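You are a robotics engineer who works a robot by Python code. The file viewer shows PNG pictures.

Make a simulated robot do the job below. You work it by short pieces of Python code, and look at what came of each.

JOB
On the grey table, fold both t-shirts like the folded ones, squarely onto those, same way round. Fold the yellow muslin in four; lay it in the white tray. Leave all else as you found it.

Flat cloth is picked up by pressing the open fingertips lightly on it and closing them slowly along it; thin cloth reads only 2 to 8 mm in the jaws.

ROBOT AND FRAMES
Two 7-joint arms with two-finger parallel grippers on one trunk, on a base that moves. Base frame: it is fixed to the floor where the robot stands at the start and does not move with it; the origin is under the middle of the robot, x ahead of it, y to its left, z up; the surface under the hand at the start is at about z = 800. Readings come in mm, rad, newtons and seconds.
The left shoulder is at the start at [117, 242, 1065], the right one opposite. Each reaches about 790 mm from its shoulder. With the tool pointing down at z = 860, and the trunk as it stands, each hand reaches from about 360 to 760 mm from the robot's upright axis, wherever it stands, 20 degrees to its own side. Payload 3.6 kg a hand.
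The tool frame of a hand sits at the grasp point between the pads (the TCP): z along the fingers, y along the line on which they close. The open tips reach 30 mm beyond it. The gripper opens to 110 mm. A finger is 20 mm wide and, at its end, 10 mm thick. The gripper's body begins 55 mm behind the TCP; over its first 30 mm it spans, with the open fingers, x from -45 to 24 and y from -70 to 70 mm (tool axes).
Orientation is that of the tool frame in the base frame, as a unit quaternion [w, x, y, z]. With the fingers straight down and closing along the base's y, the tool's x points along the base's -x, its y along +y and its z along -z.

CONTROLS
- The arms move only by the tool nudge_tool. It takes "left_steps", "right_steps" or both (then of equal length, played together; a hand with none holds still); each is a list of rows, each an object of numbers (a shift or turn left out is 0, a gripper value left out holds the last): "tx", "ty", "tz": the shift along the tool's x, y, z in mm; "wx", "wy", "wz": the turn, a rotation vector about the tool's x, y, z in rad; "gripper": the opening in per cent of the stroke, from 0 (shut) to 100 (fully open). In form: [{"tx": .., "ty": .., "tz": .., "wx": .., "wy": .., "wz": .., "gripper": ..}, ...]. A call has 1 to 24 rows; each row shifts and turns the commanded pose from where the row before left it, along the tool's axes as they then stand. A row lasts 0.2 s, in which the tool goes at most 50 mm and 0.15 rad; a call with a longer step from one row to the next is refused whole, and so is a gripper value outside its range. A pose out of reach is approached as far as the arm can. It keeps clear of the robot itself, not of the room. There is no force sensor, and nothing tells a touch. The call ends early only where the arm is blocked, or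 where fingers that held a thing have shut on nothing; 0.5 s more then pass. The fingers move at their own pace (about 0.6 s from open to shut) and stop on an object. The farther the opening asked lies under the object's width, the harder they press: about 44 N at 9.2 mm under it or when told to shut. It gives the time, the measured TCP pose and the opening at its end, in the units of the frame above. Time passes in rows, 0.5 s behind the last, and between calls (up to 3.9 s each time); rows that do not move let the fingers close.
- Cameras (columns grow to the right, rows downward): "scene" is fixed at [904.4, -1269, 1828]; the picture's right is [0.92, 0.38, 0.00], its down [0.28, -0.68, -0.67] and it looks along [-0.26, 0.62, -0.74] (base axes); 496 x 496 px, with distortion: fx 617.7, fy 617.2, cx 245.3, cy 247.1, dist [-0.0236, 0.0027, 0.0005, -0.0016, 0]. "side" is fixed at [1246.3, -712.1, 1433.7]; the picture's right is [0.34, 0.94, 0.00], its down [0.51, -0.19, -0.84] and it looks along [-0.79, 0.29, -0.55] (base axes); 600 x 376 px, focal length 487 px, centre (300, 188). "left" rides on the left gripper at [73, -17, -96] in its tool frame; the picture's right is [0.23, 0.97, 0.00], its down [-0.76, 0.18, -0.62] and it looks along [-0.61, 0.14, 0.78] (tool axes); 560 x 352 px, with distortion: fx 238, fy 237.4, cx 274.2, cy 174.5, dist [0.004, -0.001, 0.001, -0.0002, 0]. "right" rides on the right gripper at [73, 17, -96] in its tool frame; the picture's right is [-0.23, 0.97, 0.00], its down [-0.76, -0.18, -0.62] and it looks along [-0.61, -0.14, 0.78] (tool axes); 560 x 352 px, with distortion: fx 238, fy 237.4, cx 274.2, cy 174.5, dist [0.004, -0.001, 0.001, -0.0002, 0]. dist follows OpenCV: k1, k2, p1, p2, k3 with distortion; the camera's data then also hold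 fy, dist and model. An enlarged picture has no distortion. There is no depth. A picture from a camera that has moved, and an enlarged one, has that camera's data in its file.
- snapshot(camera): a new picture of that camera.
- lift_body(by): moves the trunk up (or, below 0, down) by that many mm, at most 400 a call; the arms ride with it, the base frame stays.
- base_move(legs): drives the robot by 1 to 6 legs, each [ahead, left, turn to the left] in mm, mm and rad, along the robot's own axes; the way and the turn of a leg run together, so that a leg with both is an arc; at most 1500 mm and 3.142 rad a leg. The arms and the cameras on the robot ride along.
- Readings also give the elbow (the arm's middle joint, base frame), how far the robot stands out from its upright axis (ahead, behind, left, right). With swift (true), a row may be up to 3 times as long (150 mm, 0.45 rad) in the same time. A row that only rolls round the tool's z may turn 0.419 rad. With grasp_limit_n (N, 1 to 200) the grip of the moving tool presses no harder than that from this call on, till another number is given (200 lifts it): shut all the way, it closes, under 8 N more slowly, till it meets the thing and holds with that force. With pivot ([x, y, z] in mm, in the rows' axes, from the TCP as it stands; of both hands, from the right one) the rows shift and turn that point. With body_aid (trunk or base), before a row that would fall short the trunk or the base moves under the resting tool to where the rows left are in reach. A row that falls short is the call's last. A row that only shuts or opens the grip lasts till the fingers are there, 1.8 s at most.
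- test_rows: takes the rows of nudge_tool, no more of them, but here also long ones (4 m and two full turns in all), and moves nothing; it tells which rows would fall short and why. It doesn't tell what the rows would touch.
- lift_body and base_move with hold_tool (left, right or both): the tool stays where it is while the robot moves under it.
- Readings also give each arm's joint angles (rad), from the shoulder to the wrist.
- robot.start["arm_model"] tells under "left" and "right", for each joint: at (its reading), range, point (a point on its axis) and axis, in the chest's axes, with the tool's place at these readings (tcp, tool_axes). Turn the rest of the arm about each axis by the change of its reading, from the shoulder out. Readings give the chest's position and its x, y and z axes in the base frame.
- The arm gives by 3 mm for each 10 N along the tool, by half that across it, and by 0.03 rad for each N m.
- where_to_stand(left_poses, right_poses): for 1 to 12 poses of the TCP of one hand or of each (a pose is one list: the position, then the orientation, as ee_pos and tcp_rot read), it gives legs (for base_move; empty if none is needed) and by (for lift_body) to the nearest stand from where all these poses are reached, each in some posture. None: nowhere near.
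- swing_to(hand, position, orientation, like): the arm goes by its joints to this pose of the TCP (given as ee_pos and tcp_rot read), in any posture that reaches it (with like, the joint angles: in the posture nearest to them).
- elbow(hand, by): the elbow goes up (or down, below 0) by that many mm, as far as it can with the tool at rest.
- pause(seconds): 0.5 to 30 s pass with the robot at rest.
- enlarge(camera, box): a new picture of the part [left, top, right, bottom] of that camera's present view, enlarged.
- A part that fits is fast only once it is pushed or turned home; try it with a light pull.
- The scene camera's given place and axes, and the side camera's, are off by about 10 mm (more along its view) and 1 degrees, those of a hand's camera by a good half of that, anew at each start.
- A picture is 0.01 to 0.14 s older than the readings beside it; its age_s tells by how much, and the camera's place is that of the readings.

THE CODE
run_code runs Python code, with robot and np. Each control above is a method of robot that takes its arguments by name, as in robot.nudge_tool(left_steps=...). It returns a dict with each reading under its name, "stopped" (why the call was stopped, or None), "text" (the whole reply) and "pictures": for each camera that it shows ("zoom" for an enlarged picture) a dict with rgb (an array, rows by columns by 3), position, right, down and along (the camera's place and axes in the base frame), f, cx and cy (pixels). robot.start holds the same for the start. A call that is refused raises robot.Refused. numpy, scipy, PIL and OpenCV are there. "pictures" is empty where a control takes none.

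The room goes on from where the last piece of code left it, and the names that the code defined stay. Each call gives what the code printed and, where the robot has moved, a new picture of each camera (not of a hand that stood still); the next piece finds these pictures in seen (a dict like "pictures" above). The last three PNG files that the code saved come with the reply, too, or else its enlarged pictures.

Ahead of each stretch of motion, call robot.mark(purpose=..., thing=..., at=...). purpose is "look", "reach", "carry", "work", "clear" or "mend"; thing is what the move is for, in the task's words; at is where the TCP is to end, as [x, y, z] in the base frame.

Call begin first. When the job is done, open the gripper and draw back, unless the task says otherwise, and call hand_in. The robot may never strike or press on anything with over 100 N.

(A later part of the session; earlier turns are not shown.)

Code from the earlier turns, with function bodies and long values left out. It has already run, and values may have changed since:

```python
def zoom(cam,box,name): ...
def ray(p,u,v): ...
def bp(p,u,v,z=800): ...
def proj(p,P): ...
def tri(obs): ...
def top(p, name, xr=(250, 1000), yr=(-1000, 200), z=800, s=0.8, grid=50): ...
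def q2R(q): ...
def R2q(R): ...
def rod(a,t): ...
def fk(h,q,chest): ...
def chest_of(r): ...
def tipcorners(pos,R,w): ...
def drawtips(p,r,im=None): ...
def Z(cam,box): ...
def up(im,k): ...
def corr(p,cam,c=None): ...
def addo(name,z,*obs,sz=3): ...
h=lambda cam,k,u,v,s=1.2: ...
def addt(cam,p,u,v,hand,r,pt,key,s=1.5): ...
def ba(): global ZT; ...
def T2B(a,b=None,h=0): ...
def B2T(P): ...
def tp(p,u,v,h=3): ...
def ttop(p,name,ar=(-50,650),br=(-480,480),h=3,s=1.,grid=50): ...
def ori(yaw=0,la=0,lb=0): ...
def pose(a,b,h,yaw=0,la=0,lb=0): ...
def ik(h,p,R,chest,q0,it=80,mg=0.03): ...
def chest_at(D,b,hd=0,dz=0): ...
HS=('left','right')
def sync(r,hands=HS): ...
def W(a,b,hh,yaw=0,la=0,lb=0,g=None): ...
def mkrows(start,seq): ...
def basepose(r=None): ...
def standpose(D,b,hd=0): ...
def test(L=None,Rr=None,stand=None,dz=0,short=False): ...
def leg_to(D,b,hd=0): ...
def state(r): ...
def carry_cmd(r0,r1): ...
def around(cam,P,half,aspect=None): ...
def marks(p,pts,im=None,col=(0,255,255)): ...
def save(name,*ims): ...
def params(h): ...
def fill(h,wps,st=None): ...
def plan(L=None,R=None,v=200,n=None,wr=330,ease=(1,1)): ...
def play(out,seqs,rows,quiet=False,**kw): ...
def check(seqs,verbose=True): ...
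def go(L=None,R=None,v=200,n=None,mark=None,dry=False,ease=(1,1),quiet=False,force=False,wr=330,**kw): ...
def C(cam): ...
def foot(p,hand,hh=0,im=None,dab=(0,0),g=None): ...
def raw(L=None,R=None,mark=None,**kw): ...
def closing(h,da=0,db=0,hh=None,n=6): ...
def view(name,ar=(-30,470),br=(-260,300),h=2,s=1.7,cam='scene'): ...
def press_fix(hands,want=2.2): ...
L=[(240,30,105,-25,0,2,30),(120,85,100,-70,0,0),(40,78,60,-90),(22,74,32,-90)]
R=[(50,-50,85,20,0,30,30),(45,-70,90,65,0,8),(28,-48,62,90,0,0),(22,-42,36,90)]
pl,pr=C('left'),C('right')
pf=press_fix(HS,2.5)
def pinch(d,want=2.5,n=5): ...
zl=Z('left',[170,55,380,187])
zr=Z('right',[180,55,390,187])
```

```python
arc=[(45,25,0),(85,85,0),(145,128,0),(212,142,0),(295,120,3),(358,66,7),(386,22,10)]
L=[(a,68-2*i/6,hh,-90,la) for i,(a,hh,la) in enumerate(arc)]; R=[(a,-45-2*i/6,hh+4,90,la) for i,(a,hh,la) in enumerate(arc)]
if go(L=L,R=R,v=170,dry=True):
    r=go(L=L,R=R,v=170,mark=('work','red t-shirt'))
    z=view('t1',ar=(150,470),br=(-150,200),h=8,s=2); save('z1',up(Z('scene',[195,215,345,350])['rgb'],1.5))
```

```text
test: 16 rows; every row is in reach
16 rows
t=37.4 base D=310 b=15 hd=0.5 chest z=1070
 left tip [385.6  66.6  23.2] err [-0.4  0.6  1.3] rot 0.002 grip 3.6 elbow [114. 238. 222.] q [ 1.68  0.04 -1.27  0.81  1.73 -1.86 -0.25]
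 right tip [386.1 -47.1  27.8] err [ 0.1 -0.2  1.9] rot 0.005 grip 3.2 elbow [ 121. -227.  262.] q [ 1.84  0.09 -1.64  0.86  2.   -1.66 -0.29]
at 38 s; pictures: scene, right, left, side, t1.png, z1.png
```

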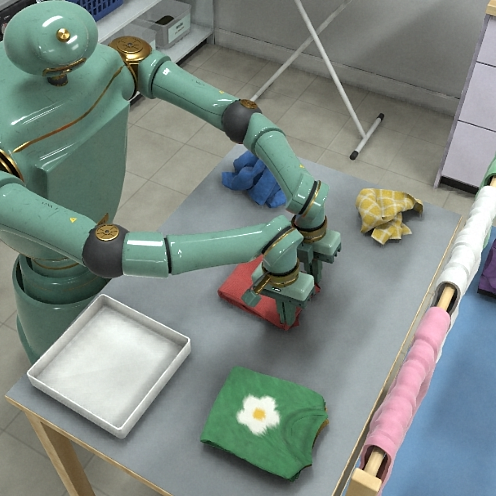

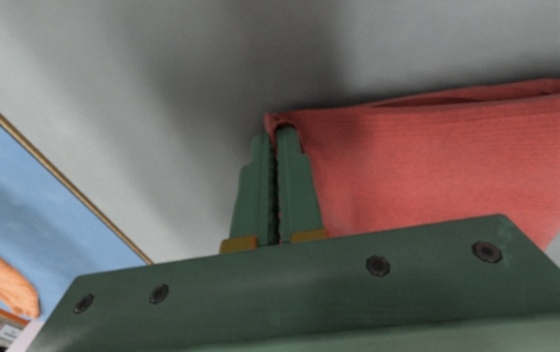

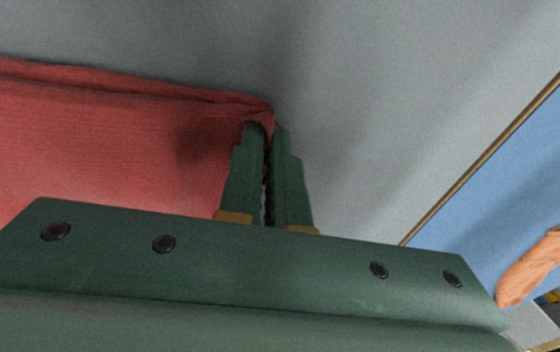

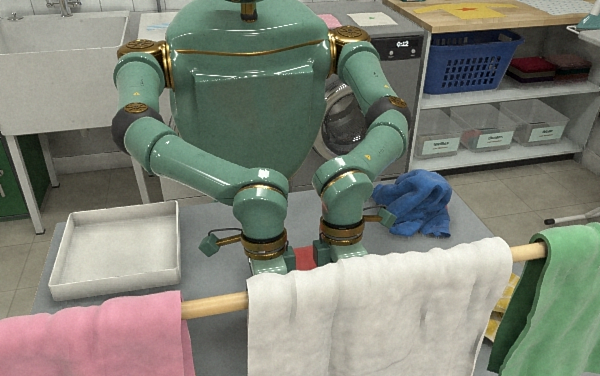

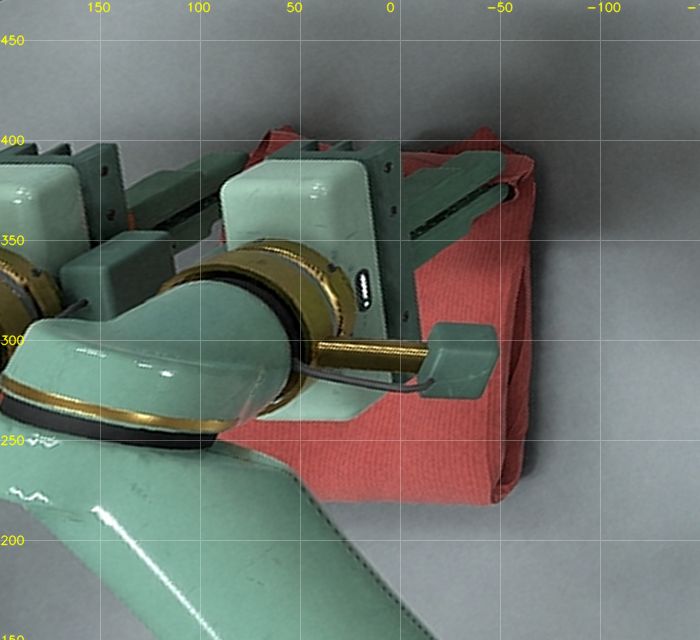

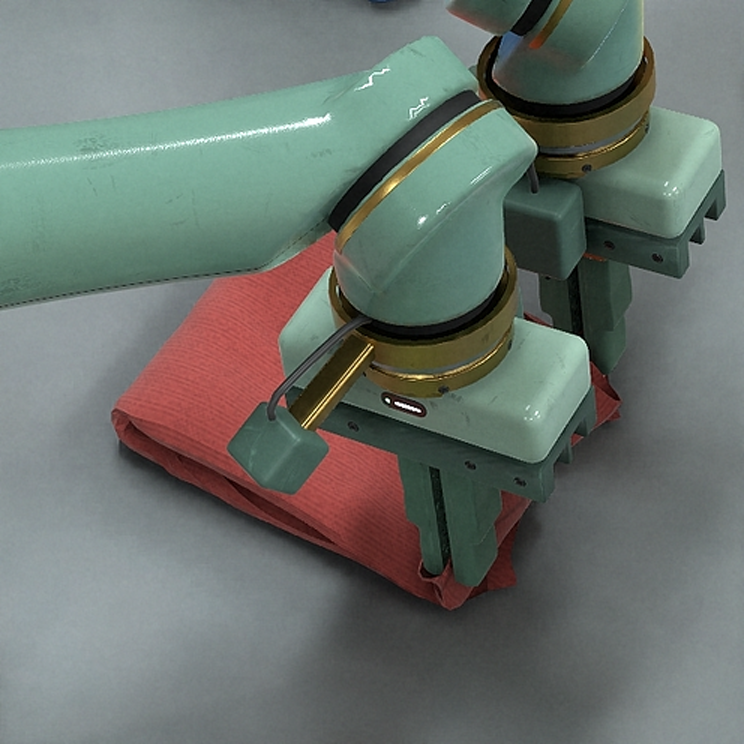

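```python
robot.mark(purpose='clear',thing='red t-shirt',at=[float(x) for x in W(400,66,55,-90,15)[0]])
r=raw(L=[(388,66,22,None,None,None,14),(392,66,25,None,11,None,16),(399,66,34,None,13),(402,66,54,None,15)],
      R=[(388,-47,26,None,None,None,14),(392,-47,29,None,11,None,16),(399,-47,38,None,13),(402,-47,58,None,15)],quiet=True)
r=go(L=[(375,62,85,-80,10,0,50),(330,30,80,-58,3,0,100),(315,13,50,-45,0,0,110)],R=[(370,-95,105,90,10,0,25),(320,-190,130,90,3,0,30),(300,-225,130,90,0,0,30)],v=220,ease=(0,1),mark=('reach','red t-shirt','left'))
z=view('t1',ar=(150,470),br=(-150,200),h=10,s=2); save('z1',up(Z('scene',[195,215,345,350])['rgb'],1.5))
```

```text
8 rows
t=41.1 base D=310 b=15 hd=0.5 chest z=1070
 left tip [314.6  12.6  50.4] err [-0.3 -0.4  0.4] rot 0.002 grip 109.6 elbow [115. 221. 246.] q [ 1.76 -0.02 -1.37  0.91  2.08 -2.07  0.82]
 right tip [ 300.2 -225.4  130.5] err [ 0.1 -0.4  0.5] rot 0.003 grip 31.2 elbow [  67. -395.  322.] q [ 2.07  0.66 -1.66  1.38  2.41 -2.03 -0.16]
at 41 s; pictures: scene, right, left, side, t1.png, z1.png
```

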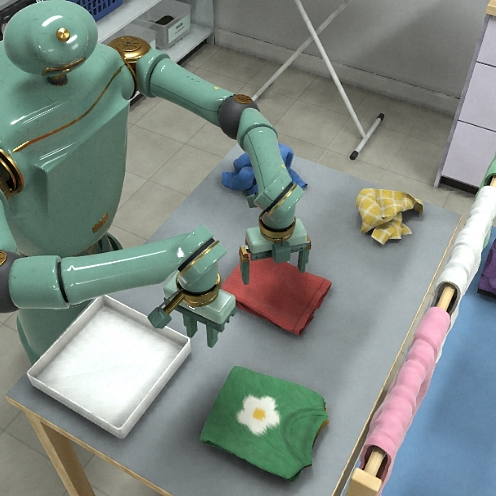

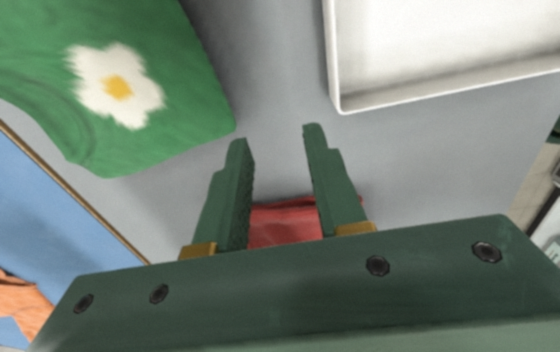

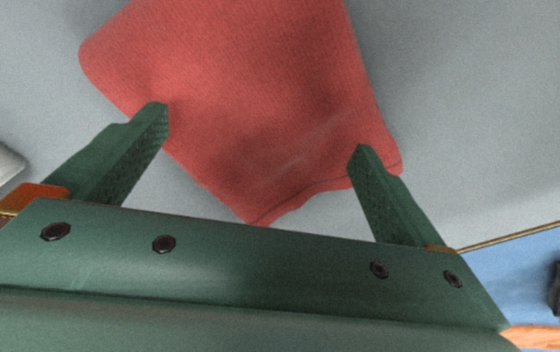

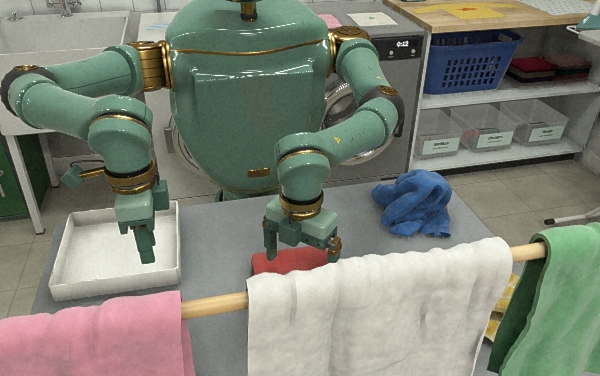

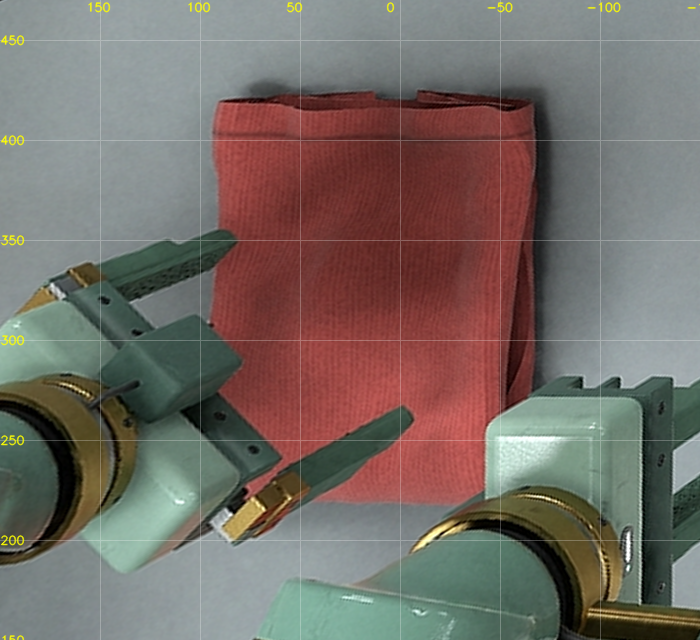

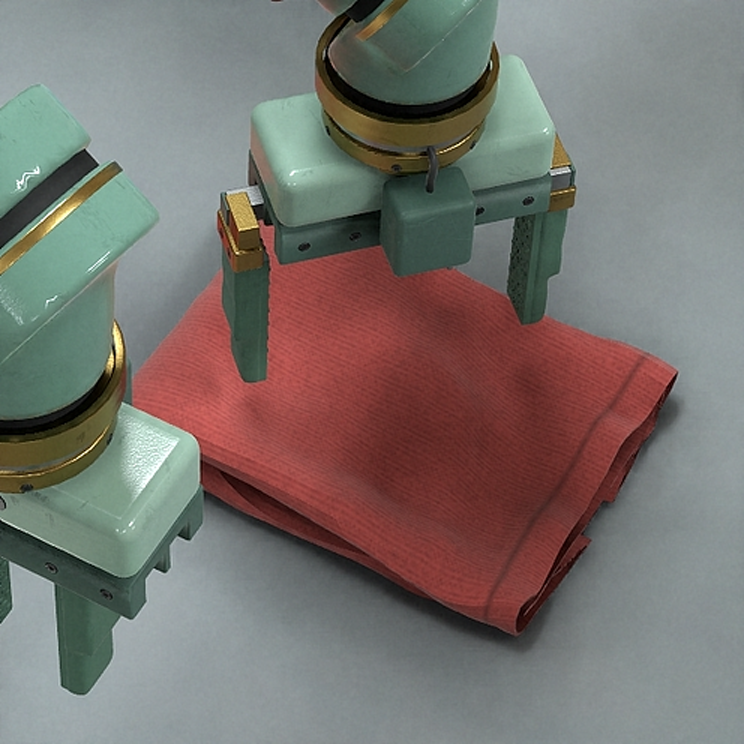

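```python
r=go(L=[(319,14,25),(319,14,4)],v=70,mark=('reach','red t-shirt'))
save('z1',up(Z('scene',[195,215,345,350])['rgb'],1.5))
```

```text
6 rows
t=42.8 base D=310 b=15 hd=0.5 chest z=1071
 left tip [318.5  14.3   7.5] err [-0.4  0.4  3.5] rot 0.006 grip 109.6 elbow [112. 218. 222.] q [ 1.68 -0.03 -1.38  0.87  1.97 -1.98  0.74]
 right tip [ 299.4 -225.3  130.8] err [-0.7 -0.3  0.8] rot 0.003 grip 31.2 elbow [  67. -395.  322.] q [ 2.07  0.66 -1.66  1.39  2.41 -2.03 -0.16]
at 43 s; pictures: scene, left, side, z1.png
```

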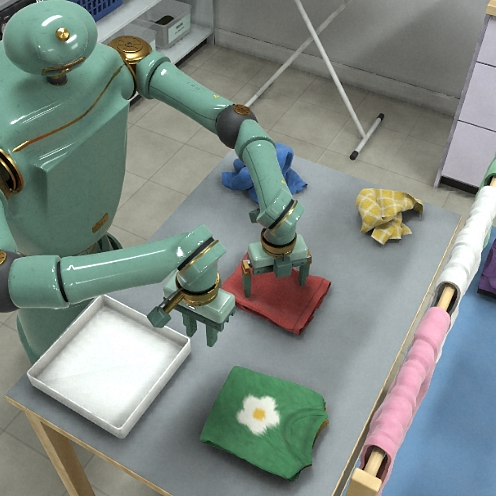

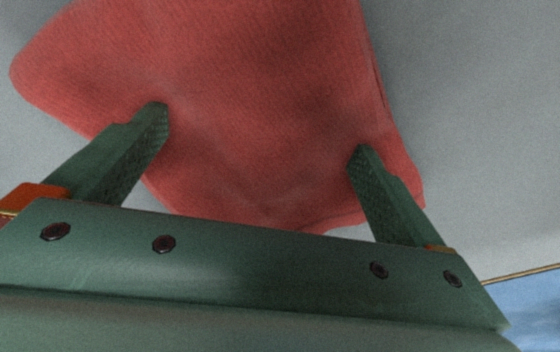

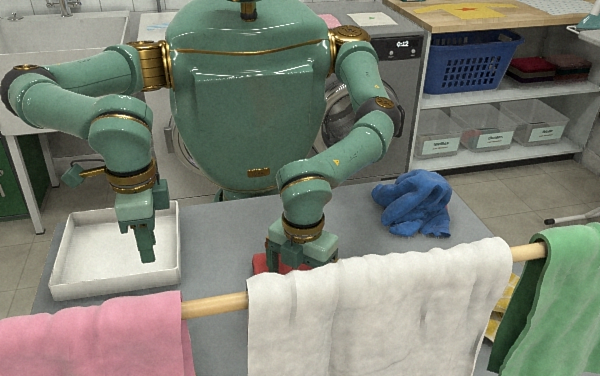

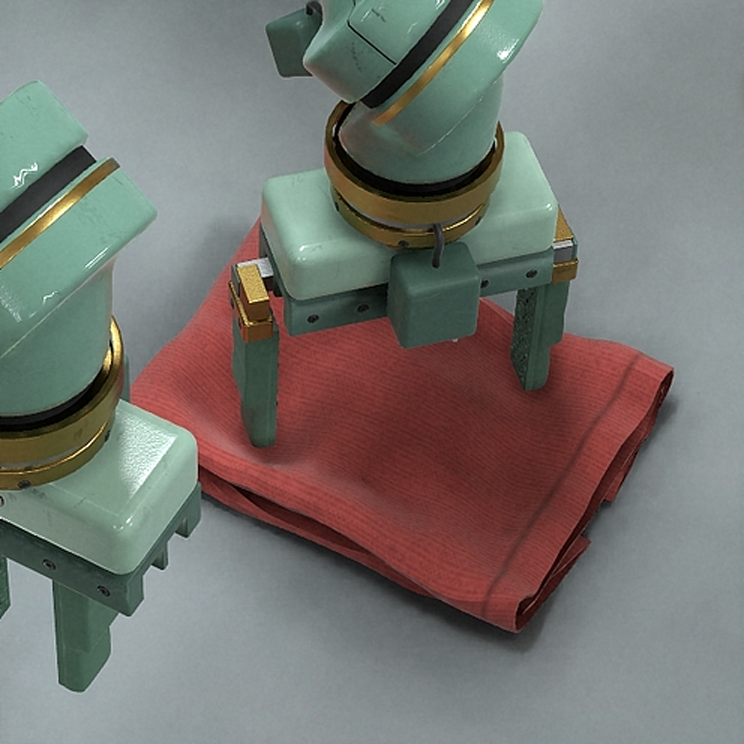

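```python
r=go(L=[(314,13,4.8,-70)],v=110,mark=('work','red t-shirt'))
save('z1',up(Z('scene',[195,215,345,350])['rgb'],1.5))
```

```text
9 rows
t=44.9 base D=310 b=15 hd=0.5 chest z=1070
 left tip [313.7  12.    8. ] err [-0.3 -0.9  3.2] rot 0.008 grip 109.6 elbow [111. 221. 214.] q [ 1.66 -0.02 -1.33  0.92  1.94 -2.02  0.35]
 right tip [ 299.9 -225.4  131.2] err [-0.1 -0.5  1.2] rot 0.003 grip 31.2 elbow [  67. -396.  323.] q [ 2.07  0.66 -1.66  1.39  2.41 -2.03 -0.16]
at 45 s; pictures: scene, left, side, z1.png
```

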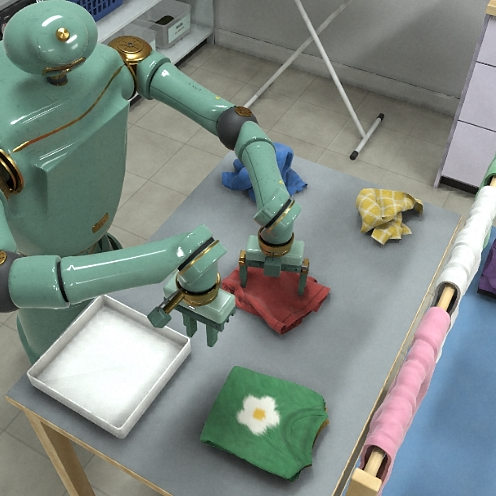

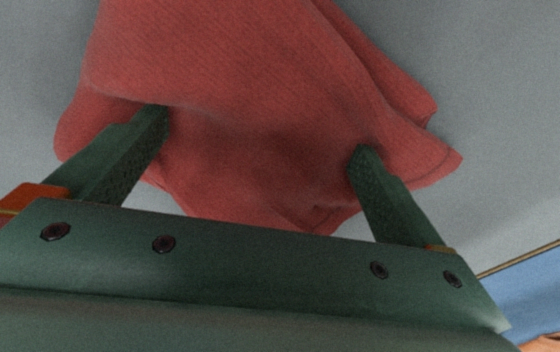

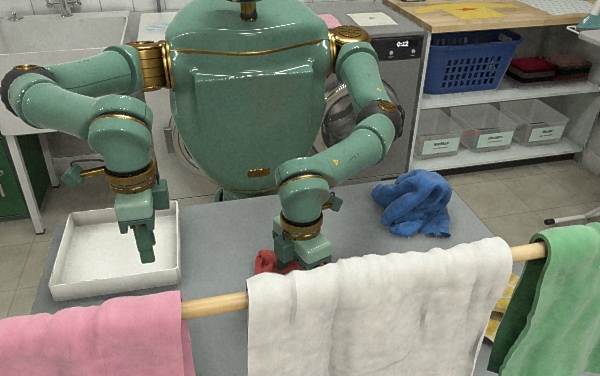

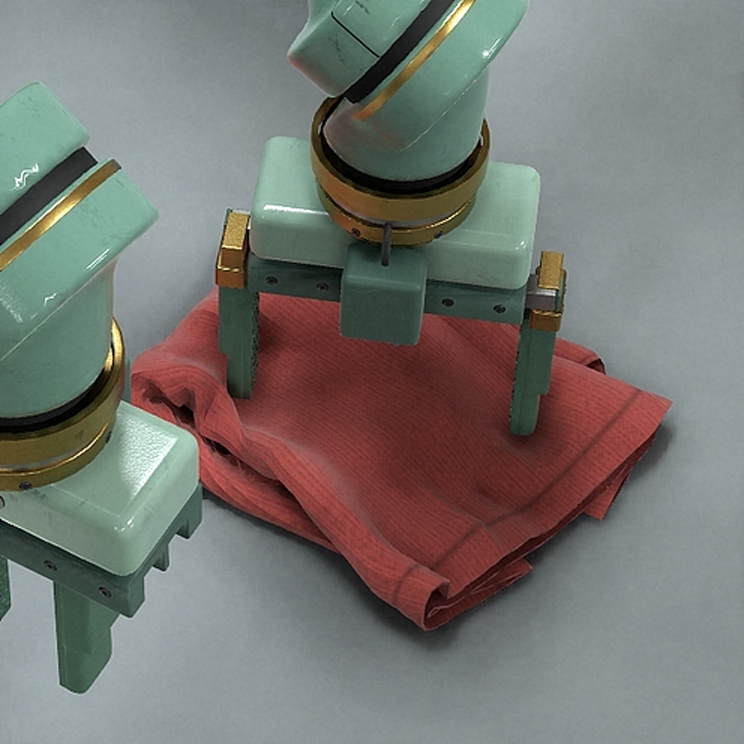

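```python
r=go(L=[(314,14.5,4.8,-44)],v=130,mark=('mend','red t-shirt'))
z=view('t1',ar=(150,470),br=(-150,200),h=10,s=2); save('z1',up(Z('scene',[195,215,345,350])['rgb'],1.5))
```

```text
8 rows
t=50.8 base D=310 b=15 hd=0.5 chest z=1070
 left tip [313.1  14.5   7.8] err [-1.   0.1  3. ] rot 0.007 grip 109.6 elbow [113. 224. 220.] q [ 1.68 -0.01 -1.37  0.92  1.97 -1.99  0.78]
 right tip [ 299.6 -225.   131.3] err [-0.4 -0.1  1.3] rot 0.003 grip 31.2 elbow [  67. -396.  323.] q [ 2.07  0.66 -1.66  1.39  2.41 -2.03 -0.16]
at 51 s; pictures: scene, left, side, t1.png, z1.png
```

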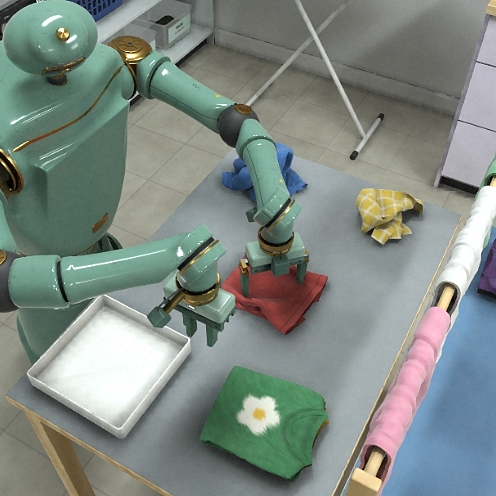

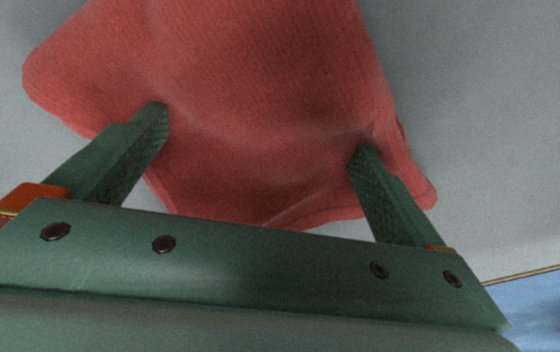

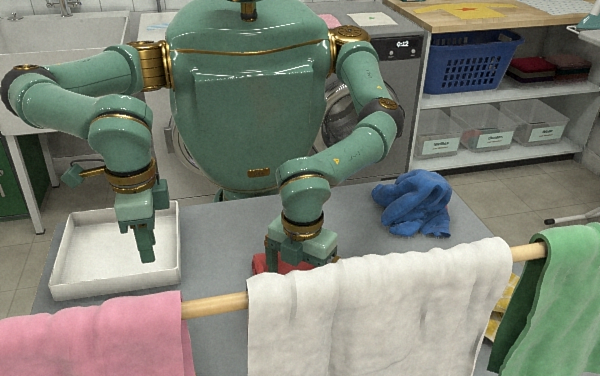

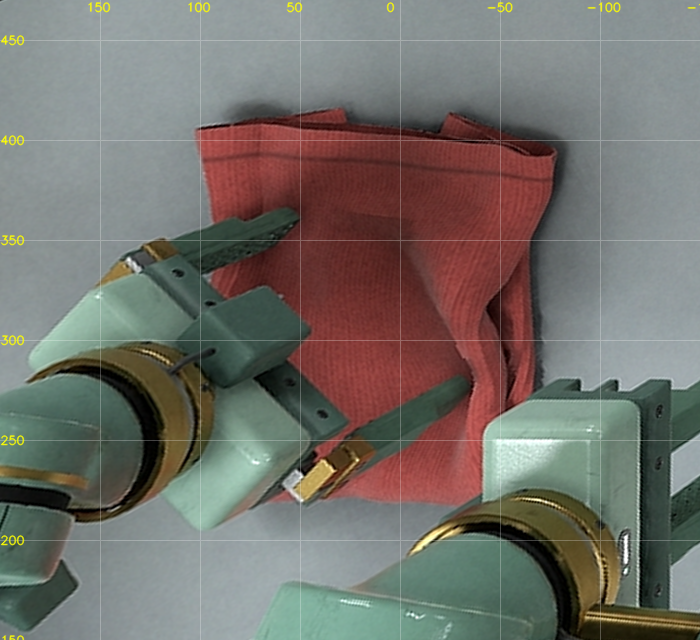

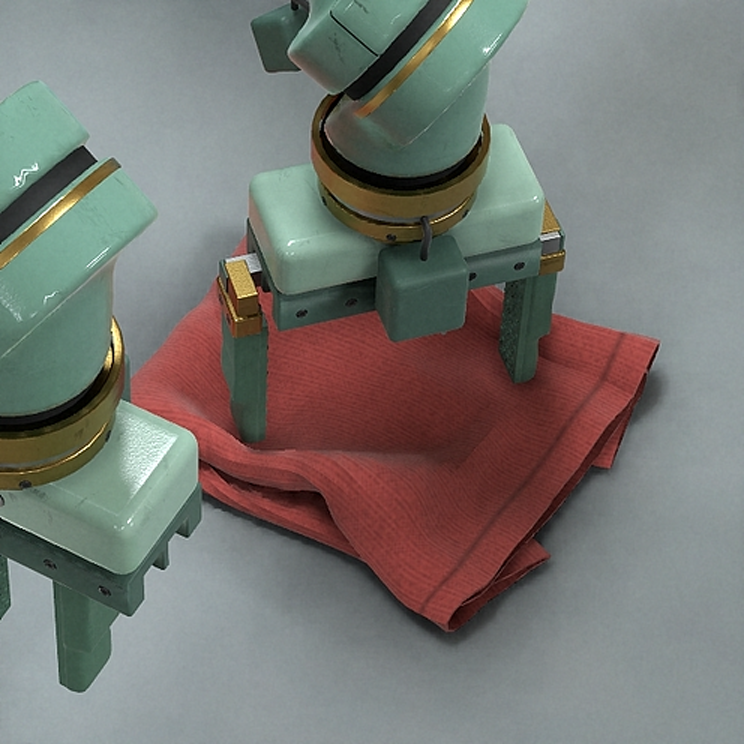

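```python
r=go(L=[(312,15,40,-46),(280,45,72,-65,0,0,70),(240,70,65,-88,0,0,42),(235,72,45,-90,0,0,38)],R=[(290,-200,125),(255,-110,105,90,0,0,36),(237,-48,72),(235,-43,49,90,0,0,38)],v=190,mark=('reach','red t-shirt'))
pl,pr=C('left'),C('right')
zl=corr(Z('left',[150,65,400,222]),'left'); zr=corr(Z('right',[160,55,410,212]),'right')
save('z2',foot(zl,'left',5),foot(zr,'right',9))
save('z1',up(Z('scene',[195,215,345,350])['rgb'],1.5))
```

```text
10 rows
t=53.9 base D=310 b=15 hd=0.5 chest z=1070
 left tip [234.4  72.6  45.4] err [-0.7  0.6  0.4] rot 0.002 grip 39.6 elbow [104. 326. 212.] q [ 1.64  0.32 -1.29  1.57  2.16 -2.23  0.42]
 right tip [234.9 -43.7  49.8] err [-0.1 -0.6  0.8] rot 0.005 grip 38.0 elbow [ 110. -303.  301.] q [ 1.98  0.33 -1.73  1.57  2.24 -1.76  0.2 ]
at 54 s; pictures: scene, right, left, side, z2.png, z1.png
```

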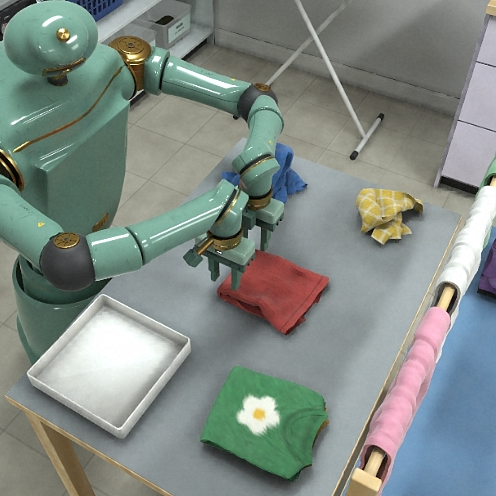

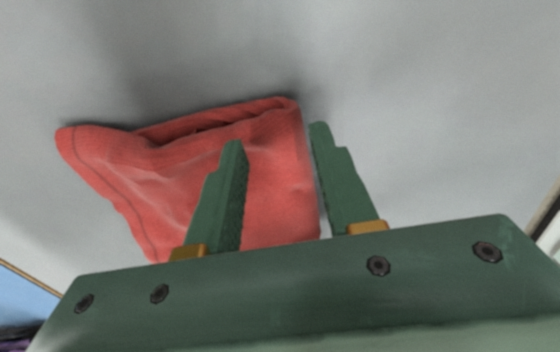

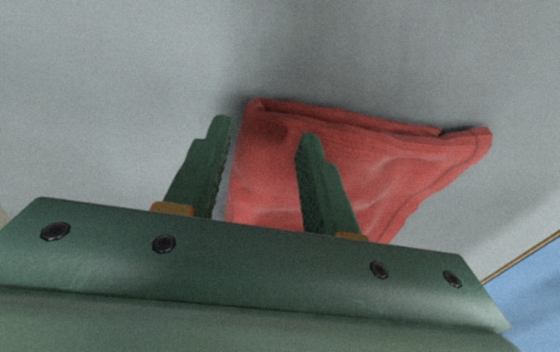

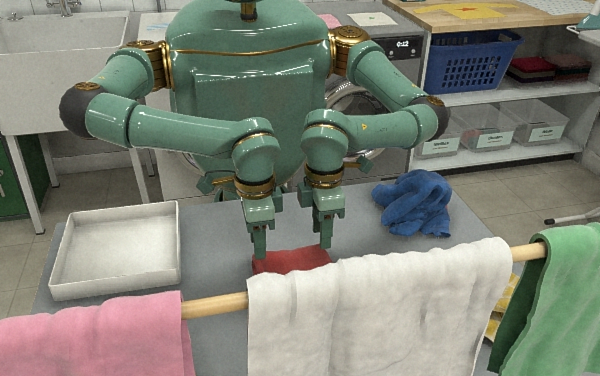

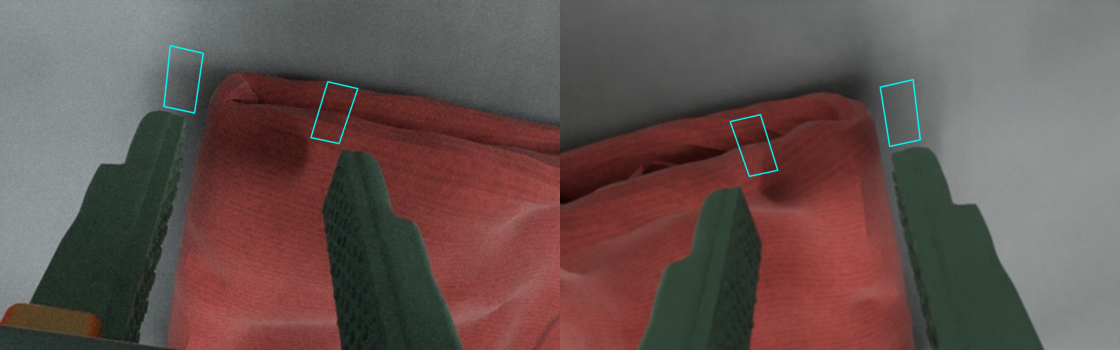

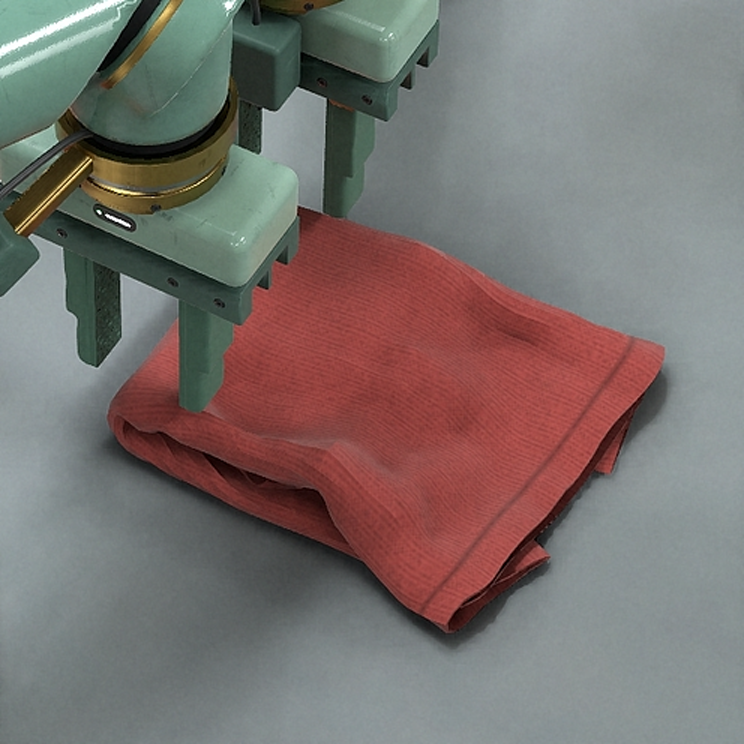

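```python
print('L bottom edge',tp(zl,236,72,5),tp(zl,340,84,5),'top edge',tp(zl,250,104,20),tp(zl,340,117,20),'fold',tp(zl,196,130,13),tp(zl,172,300,13))
print('R bottom edge',tp(zr,825-560,92,9),tp(zr,740-560,108,9),'top edge',tp(zr,830-560,120,24),tp(zr,760-560,146,24),'fold',tp(zr,876-560,130,17),tp(zr,912-560,300,17))
def pair(a,b,hh,psi,sep,spread=0,lean=0,g=None,dh=4):
    # psi: turn of the pair about z (deg); spread: wrists leaning apart; lean: fingers toward the pair's forward direction
    t=np.radians(psi); u=np.array([-np.sin(t),np.cos(t)]); f=np.array([np.cos(t),np.sin(t)]); c=np.array([a,b]); o=[]
    for s,y,d in ((1,-90,0),(-1,90,dh)):
        p=c+s*u*sep/2; l=f*lean-s*u*spread
        o.append((p[0],p[1],hh+d,y+psi,l[0],l[1],g))
    return o
def pairs(lst): 
    o=[pair(*x) for x in lst]; return dict(L=[x[0] for x in o],R=[x[1] for x in o])
sep=108
for spread in (0,6,12):
  for a0 in (200,):
    path=[(250,10,5,0,sep),(275,10,120,0,sep),(285,10,215,0,sep,spread/2),(250,80,225,-45,sep,spread),(a0,190,215,-90,sep,spread),(a0,150,150,-90,sep,spread),(a0,70,60,-90,sep,spread),(a0,25,25,-90,sep,spread)]
    print(spread,a0); go(**pairs(path),v=400,dry=True)
```

```text
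L bottom edge [225.5  79.    5. ] [258.4  82.7   5. ] top edge [231.   76.3  20. ] [258.2  78.4  20. ] fold [216.4  60.7  13. ] [217.1 -17.3  13. ]
R bottom edge [232.4 -55.9   9. ] [259.3 -57.1   9. ] top edge [231.9 -53.   24. ] [253.8 -50.   24. ] fold [219.4 -43.8  17. ] [217.  28.  17.]
0 200
test: 30 rows; every row is in reach
6 200
test: 30 rows; every row is in reach
12 200
test: 30 rows; left hand would fall short: row 14, 15, 16, 17, 18, 19 (row 14: joint 5 at its end (1 is at the shoulder); short by 3.0 mm and 0.035 rad; another posture of the arm reaches the last pose; with body_aid the robot looks for a place from which the rows are in reach)
at 54 s; pictures: scene, side
```

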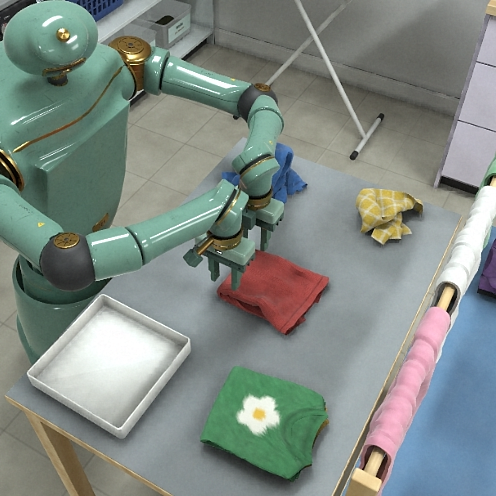

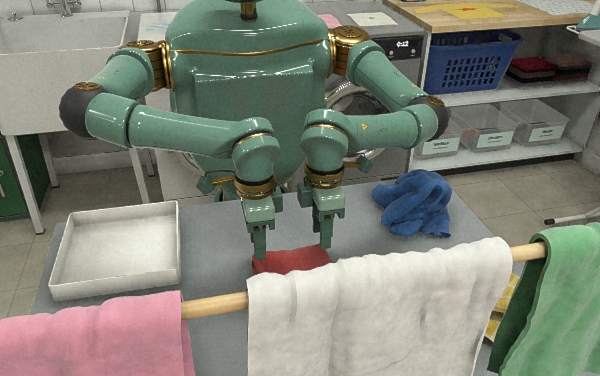

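```python
sep=104
p1=[(250,12,5,0,sep),(275,12,120,0,sep),(285,12,205,0,sep),(250,90,210,-45,sep),(200,195,190,-90,sep),(200,160,150,-90,sep,0,-8),(200,70,60,-90,sep,0,-22),(200,20,22,-90,sep,0,-30)]
go(**pairs(p1),v=400,dry=True)
p2=[(220,20,120,40,sep),(200,20,60,90,sep),(200,35,5,90,sep),(200,70,120,90,sep),(200,80,205,90,sep),(250,0,230,45,sep),(280,-50,240,0,sep)]
go(**pairs(p2),v=400,dry=True)
r=go(L=[(233,64,25),(233,64,2)],R=[(235,-40,29),(235,-40,6)],v=70,mark=('reach','red t-shirt'))
print(press_fix(HS))
```

```text
test: 29 rows; every row is in reach
test: 37 rows; every row is in reach
5 rows
t=55.3 base D=310 b=15 hd=0.5 chest z=1071
 left tip [232.6  63.8   5.7] err [-0.6 -0.   3.7] rot 0.008 grip 39.6 elbow [100. 318. 184.] q [ 1.55  0.29 -1.29  1.55  2.03 -2.17  0.37]
 right tip [234.8 -40.2  11.2] err [-0.4 -0.2  5.2] rot 0.007 grip 38.0 elbow [ 113. -299.  275.] q [ 1.89  0.32 -1.74  1.56  2.12 -1.69  0.18]
{'left': (np.float64(3.7000000000000455), np.float64(3.5000000000000453)), 'right': (np.float64(5.2000000000000455), np.float64(9.000000000000046))}
at 55 s; pictures: scene, right, left, side
```

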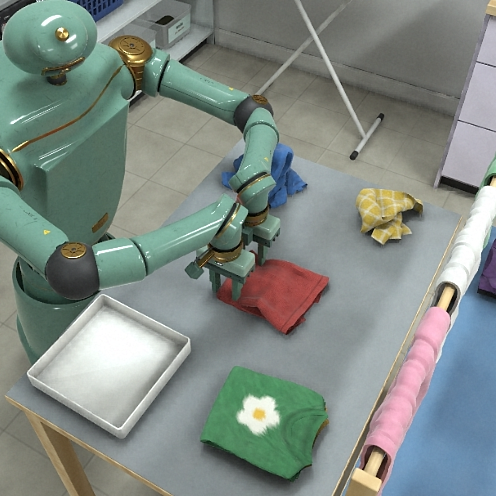

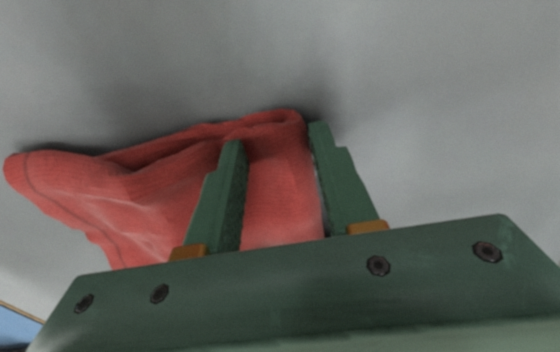

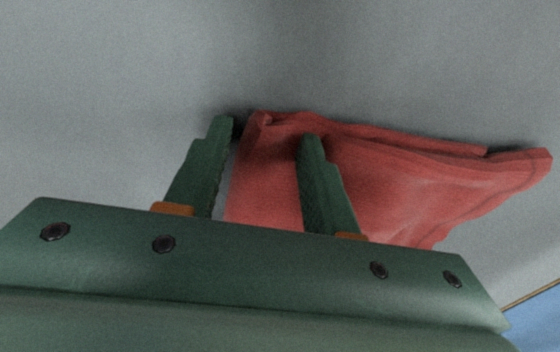

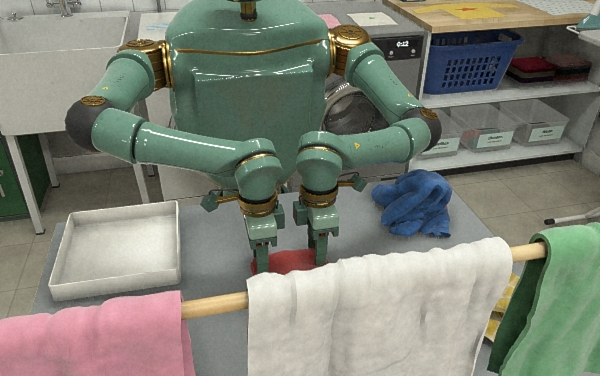

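```python
r=pinch({'left':(12,0),'right':(12,0)},2.3,6)
zl=Z('left',[170,55,380,187]); zr=Z('right',[180,55,390,187]); save('z2',zl['rgb'],zr['rgb'])
save('z1',up(Z('scene',[195,215,345,350])['rgb'],1.5))
```

```text
8 rows
t=56.9 base D=311 b=15 hd=0.5 chest z=1070
 left tip [242.9  63.7   5.9] err [-2.  -0.1  2.5] rot 0.007 grip 8.0 elbow [100. 313. 184.] q [ 1.55  0.27 -1.28  1.49  2.03 -2.17  0.33]
 right tip [244.9 -39.7  12.3] err [-2.2  0.2  3.4] rot 0.004 grip 8.0 elbow [ 113. -296.  274.] q [ 1.89  0.31 -1.74  1.5   2.14 -1.7   0.14]
at 57 s; pictures: scene, right, left, side, z2.png, z1.png
```

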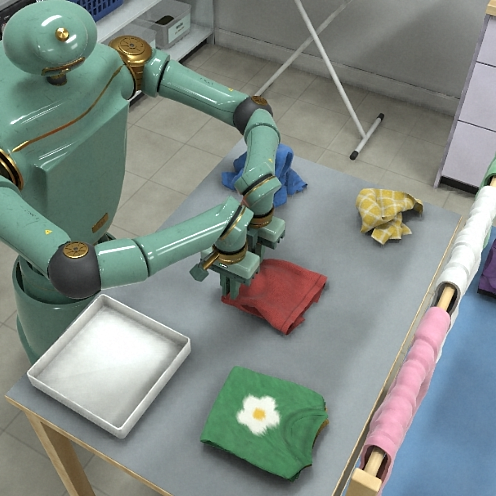

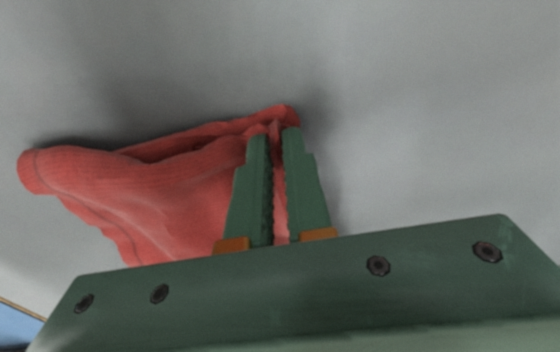

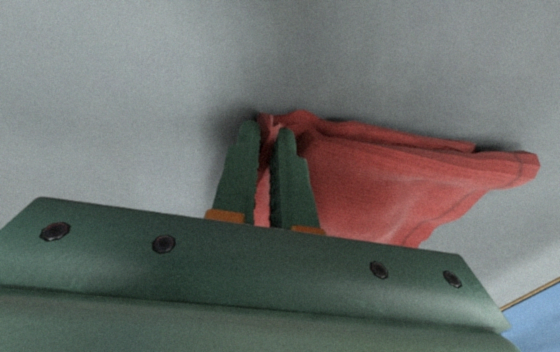

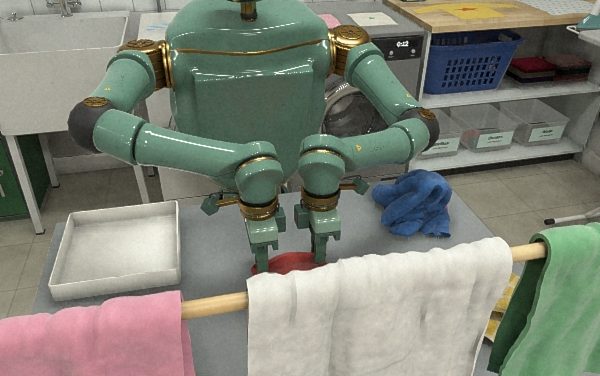

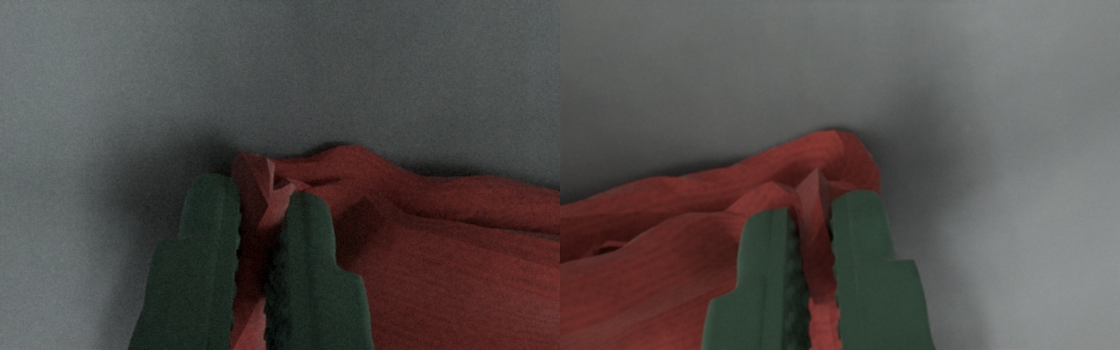

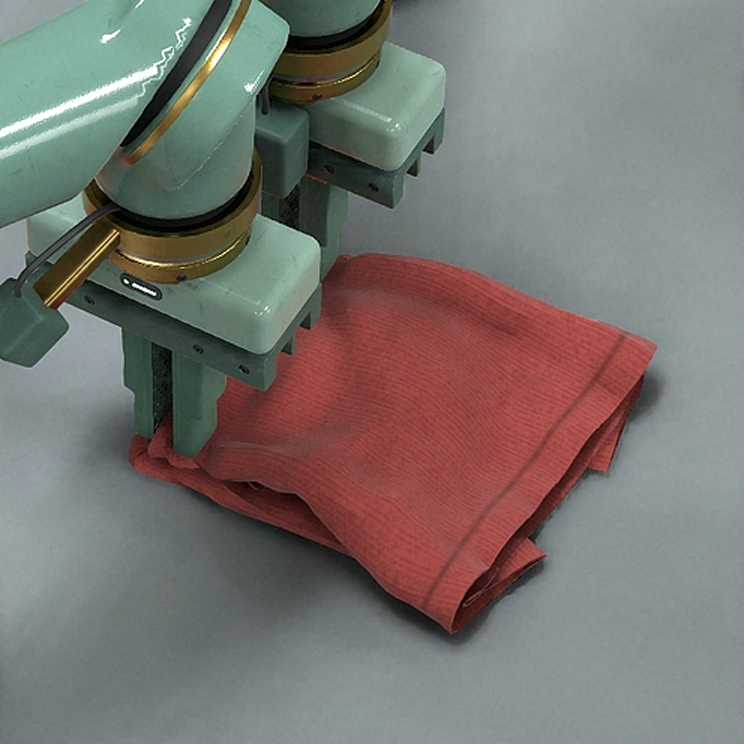

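```python
sep=104
p1=[(252,12,35,0,sep),(285,12,120,0,sep),(290,14,205,-4,sep),(250,95,222,-48,sep),(205,180,215,-90,sep)]
r=go(**pairs(p1),v=200,mark=('work','red t-shirt'))
save('z1',up(Z('scene',[185,120,375,310])['rgb'],1.5),up(Z('side',[260,100,460,290])['rgb'],1.5))
```

```text
20 rows
t=65.9 base D=310 b=15 hd=0.5 chest z=1069
 left tip [256.3 180.5 216.1] err [-0.6  0.6  1.1] rot 0.005 grip 7.2 elbow [ 77. 388. 342.] q [ 2.1   0.53 -1.4   1.45  2.69 -2.42 -1.26]
 right tip [152.5 180.1 220. ] err [-0.5  0.   1. ] rot 0.006 grip 3.6 elbow [ 58. -90. 389.] q [ 2.31 -0.36 -1.56  0.92  2.73 -2.11  2.05]
at 66 s; pictures: scene, right, left, side, z1.png
```

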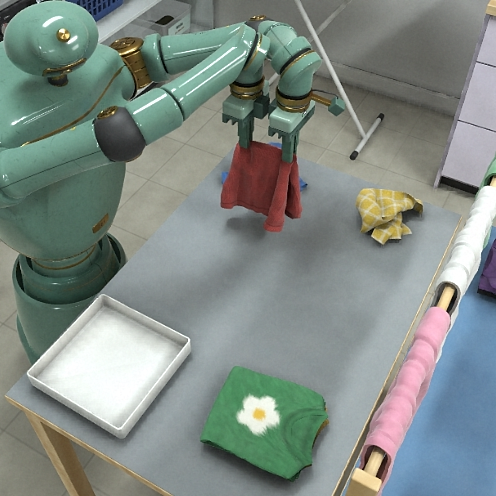

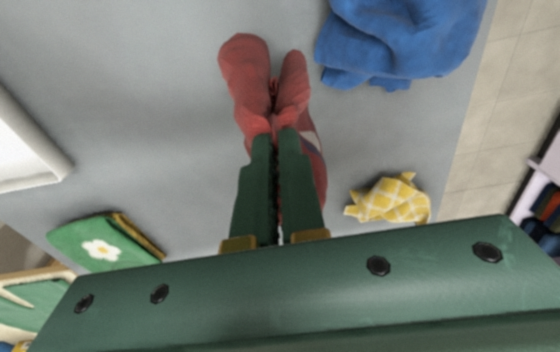

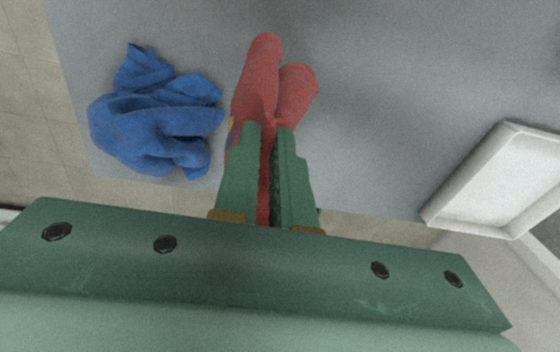

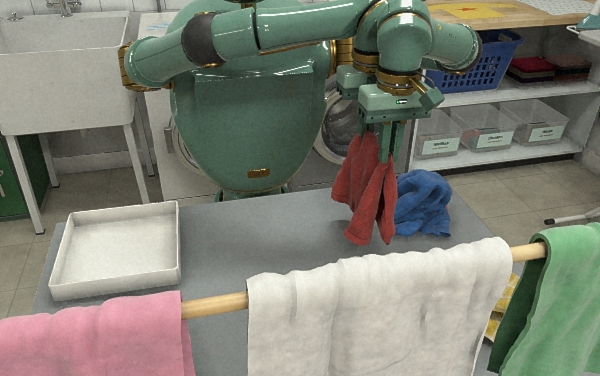

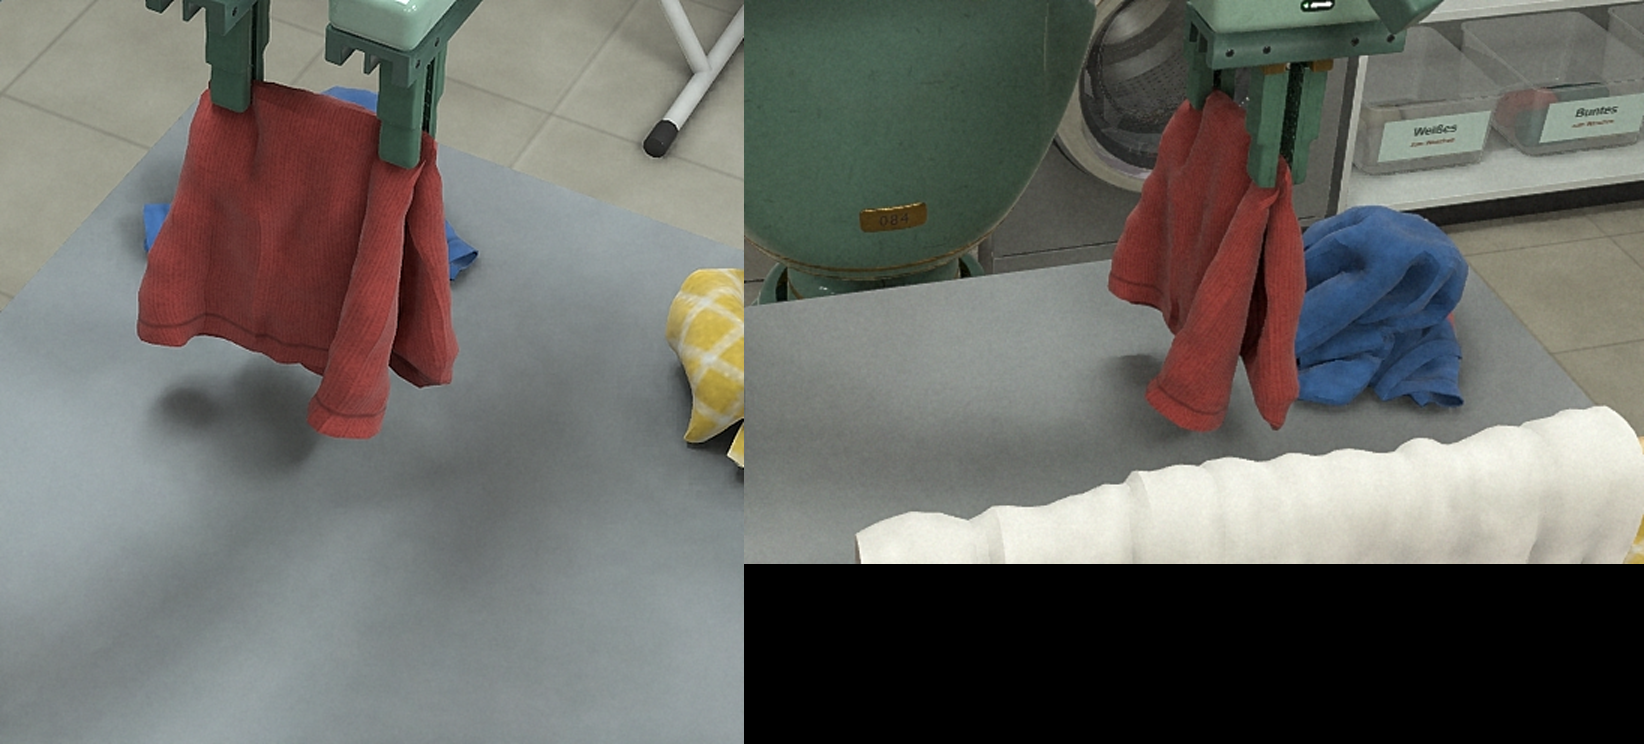

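```python
za=corr(Z('scene',[210,132,318,240]),'scene'); zb=corr(Z('side',[270,120,480,252]),'side')
zl=corr(Z('left',[170,20,380,152]),'left'); zr=corr(Z('right',[170,20,380,152]),'right')
save('z1',up(za['rgb'],1.5),up(zb['rgb'],1.5)); save('z2',zl['rgb'],zr['rgb'])
```

```text
at 67 s; pictures: z1.png, z2.png
```

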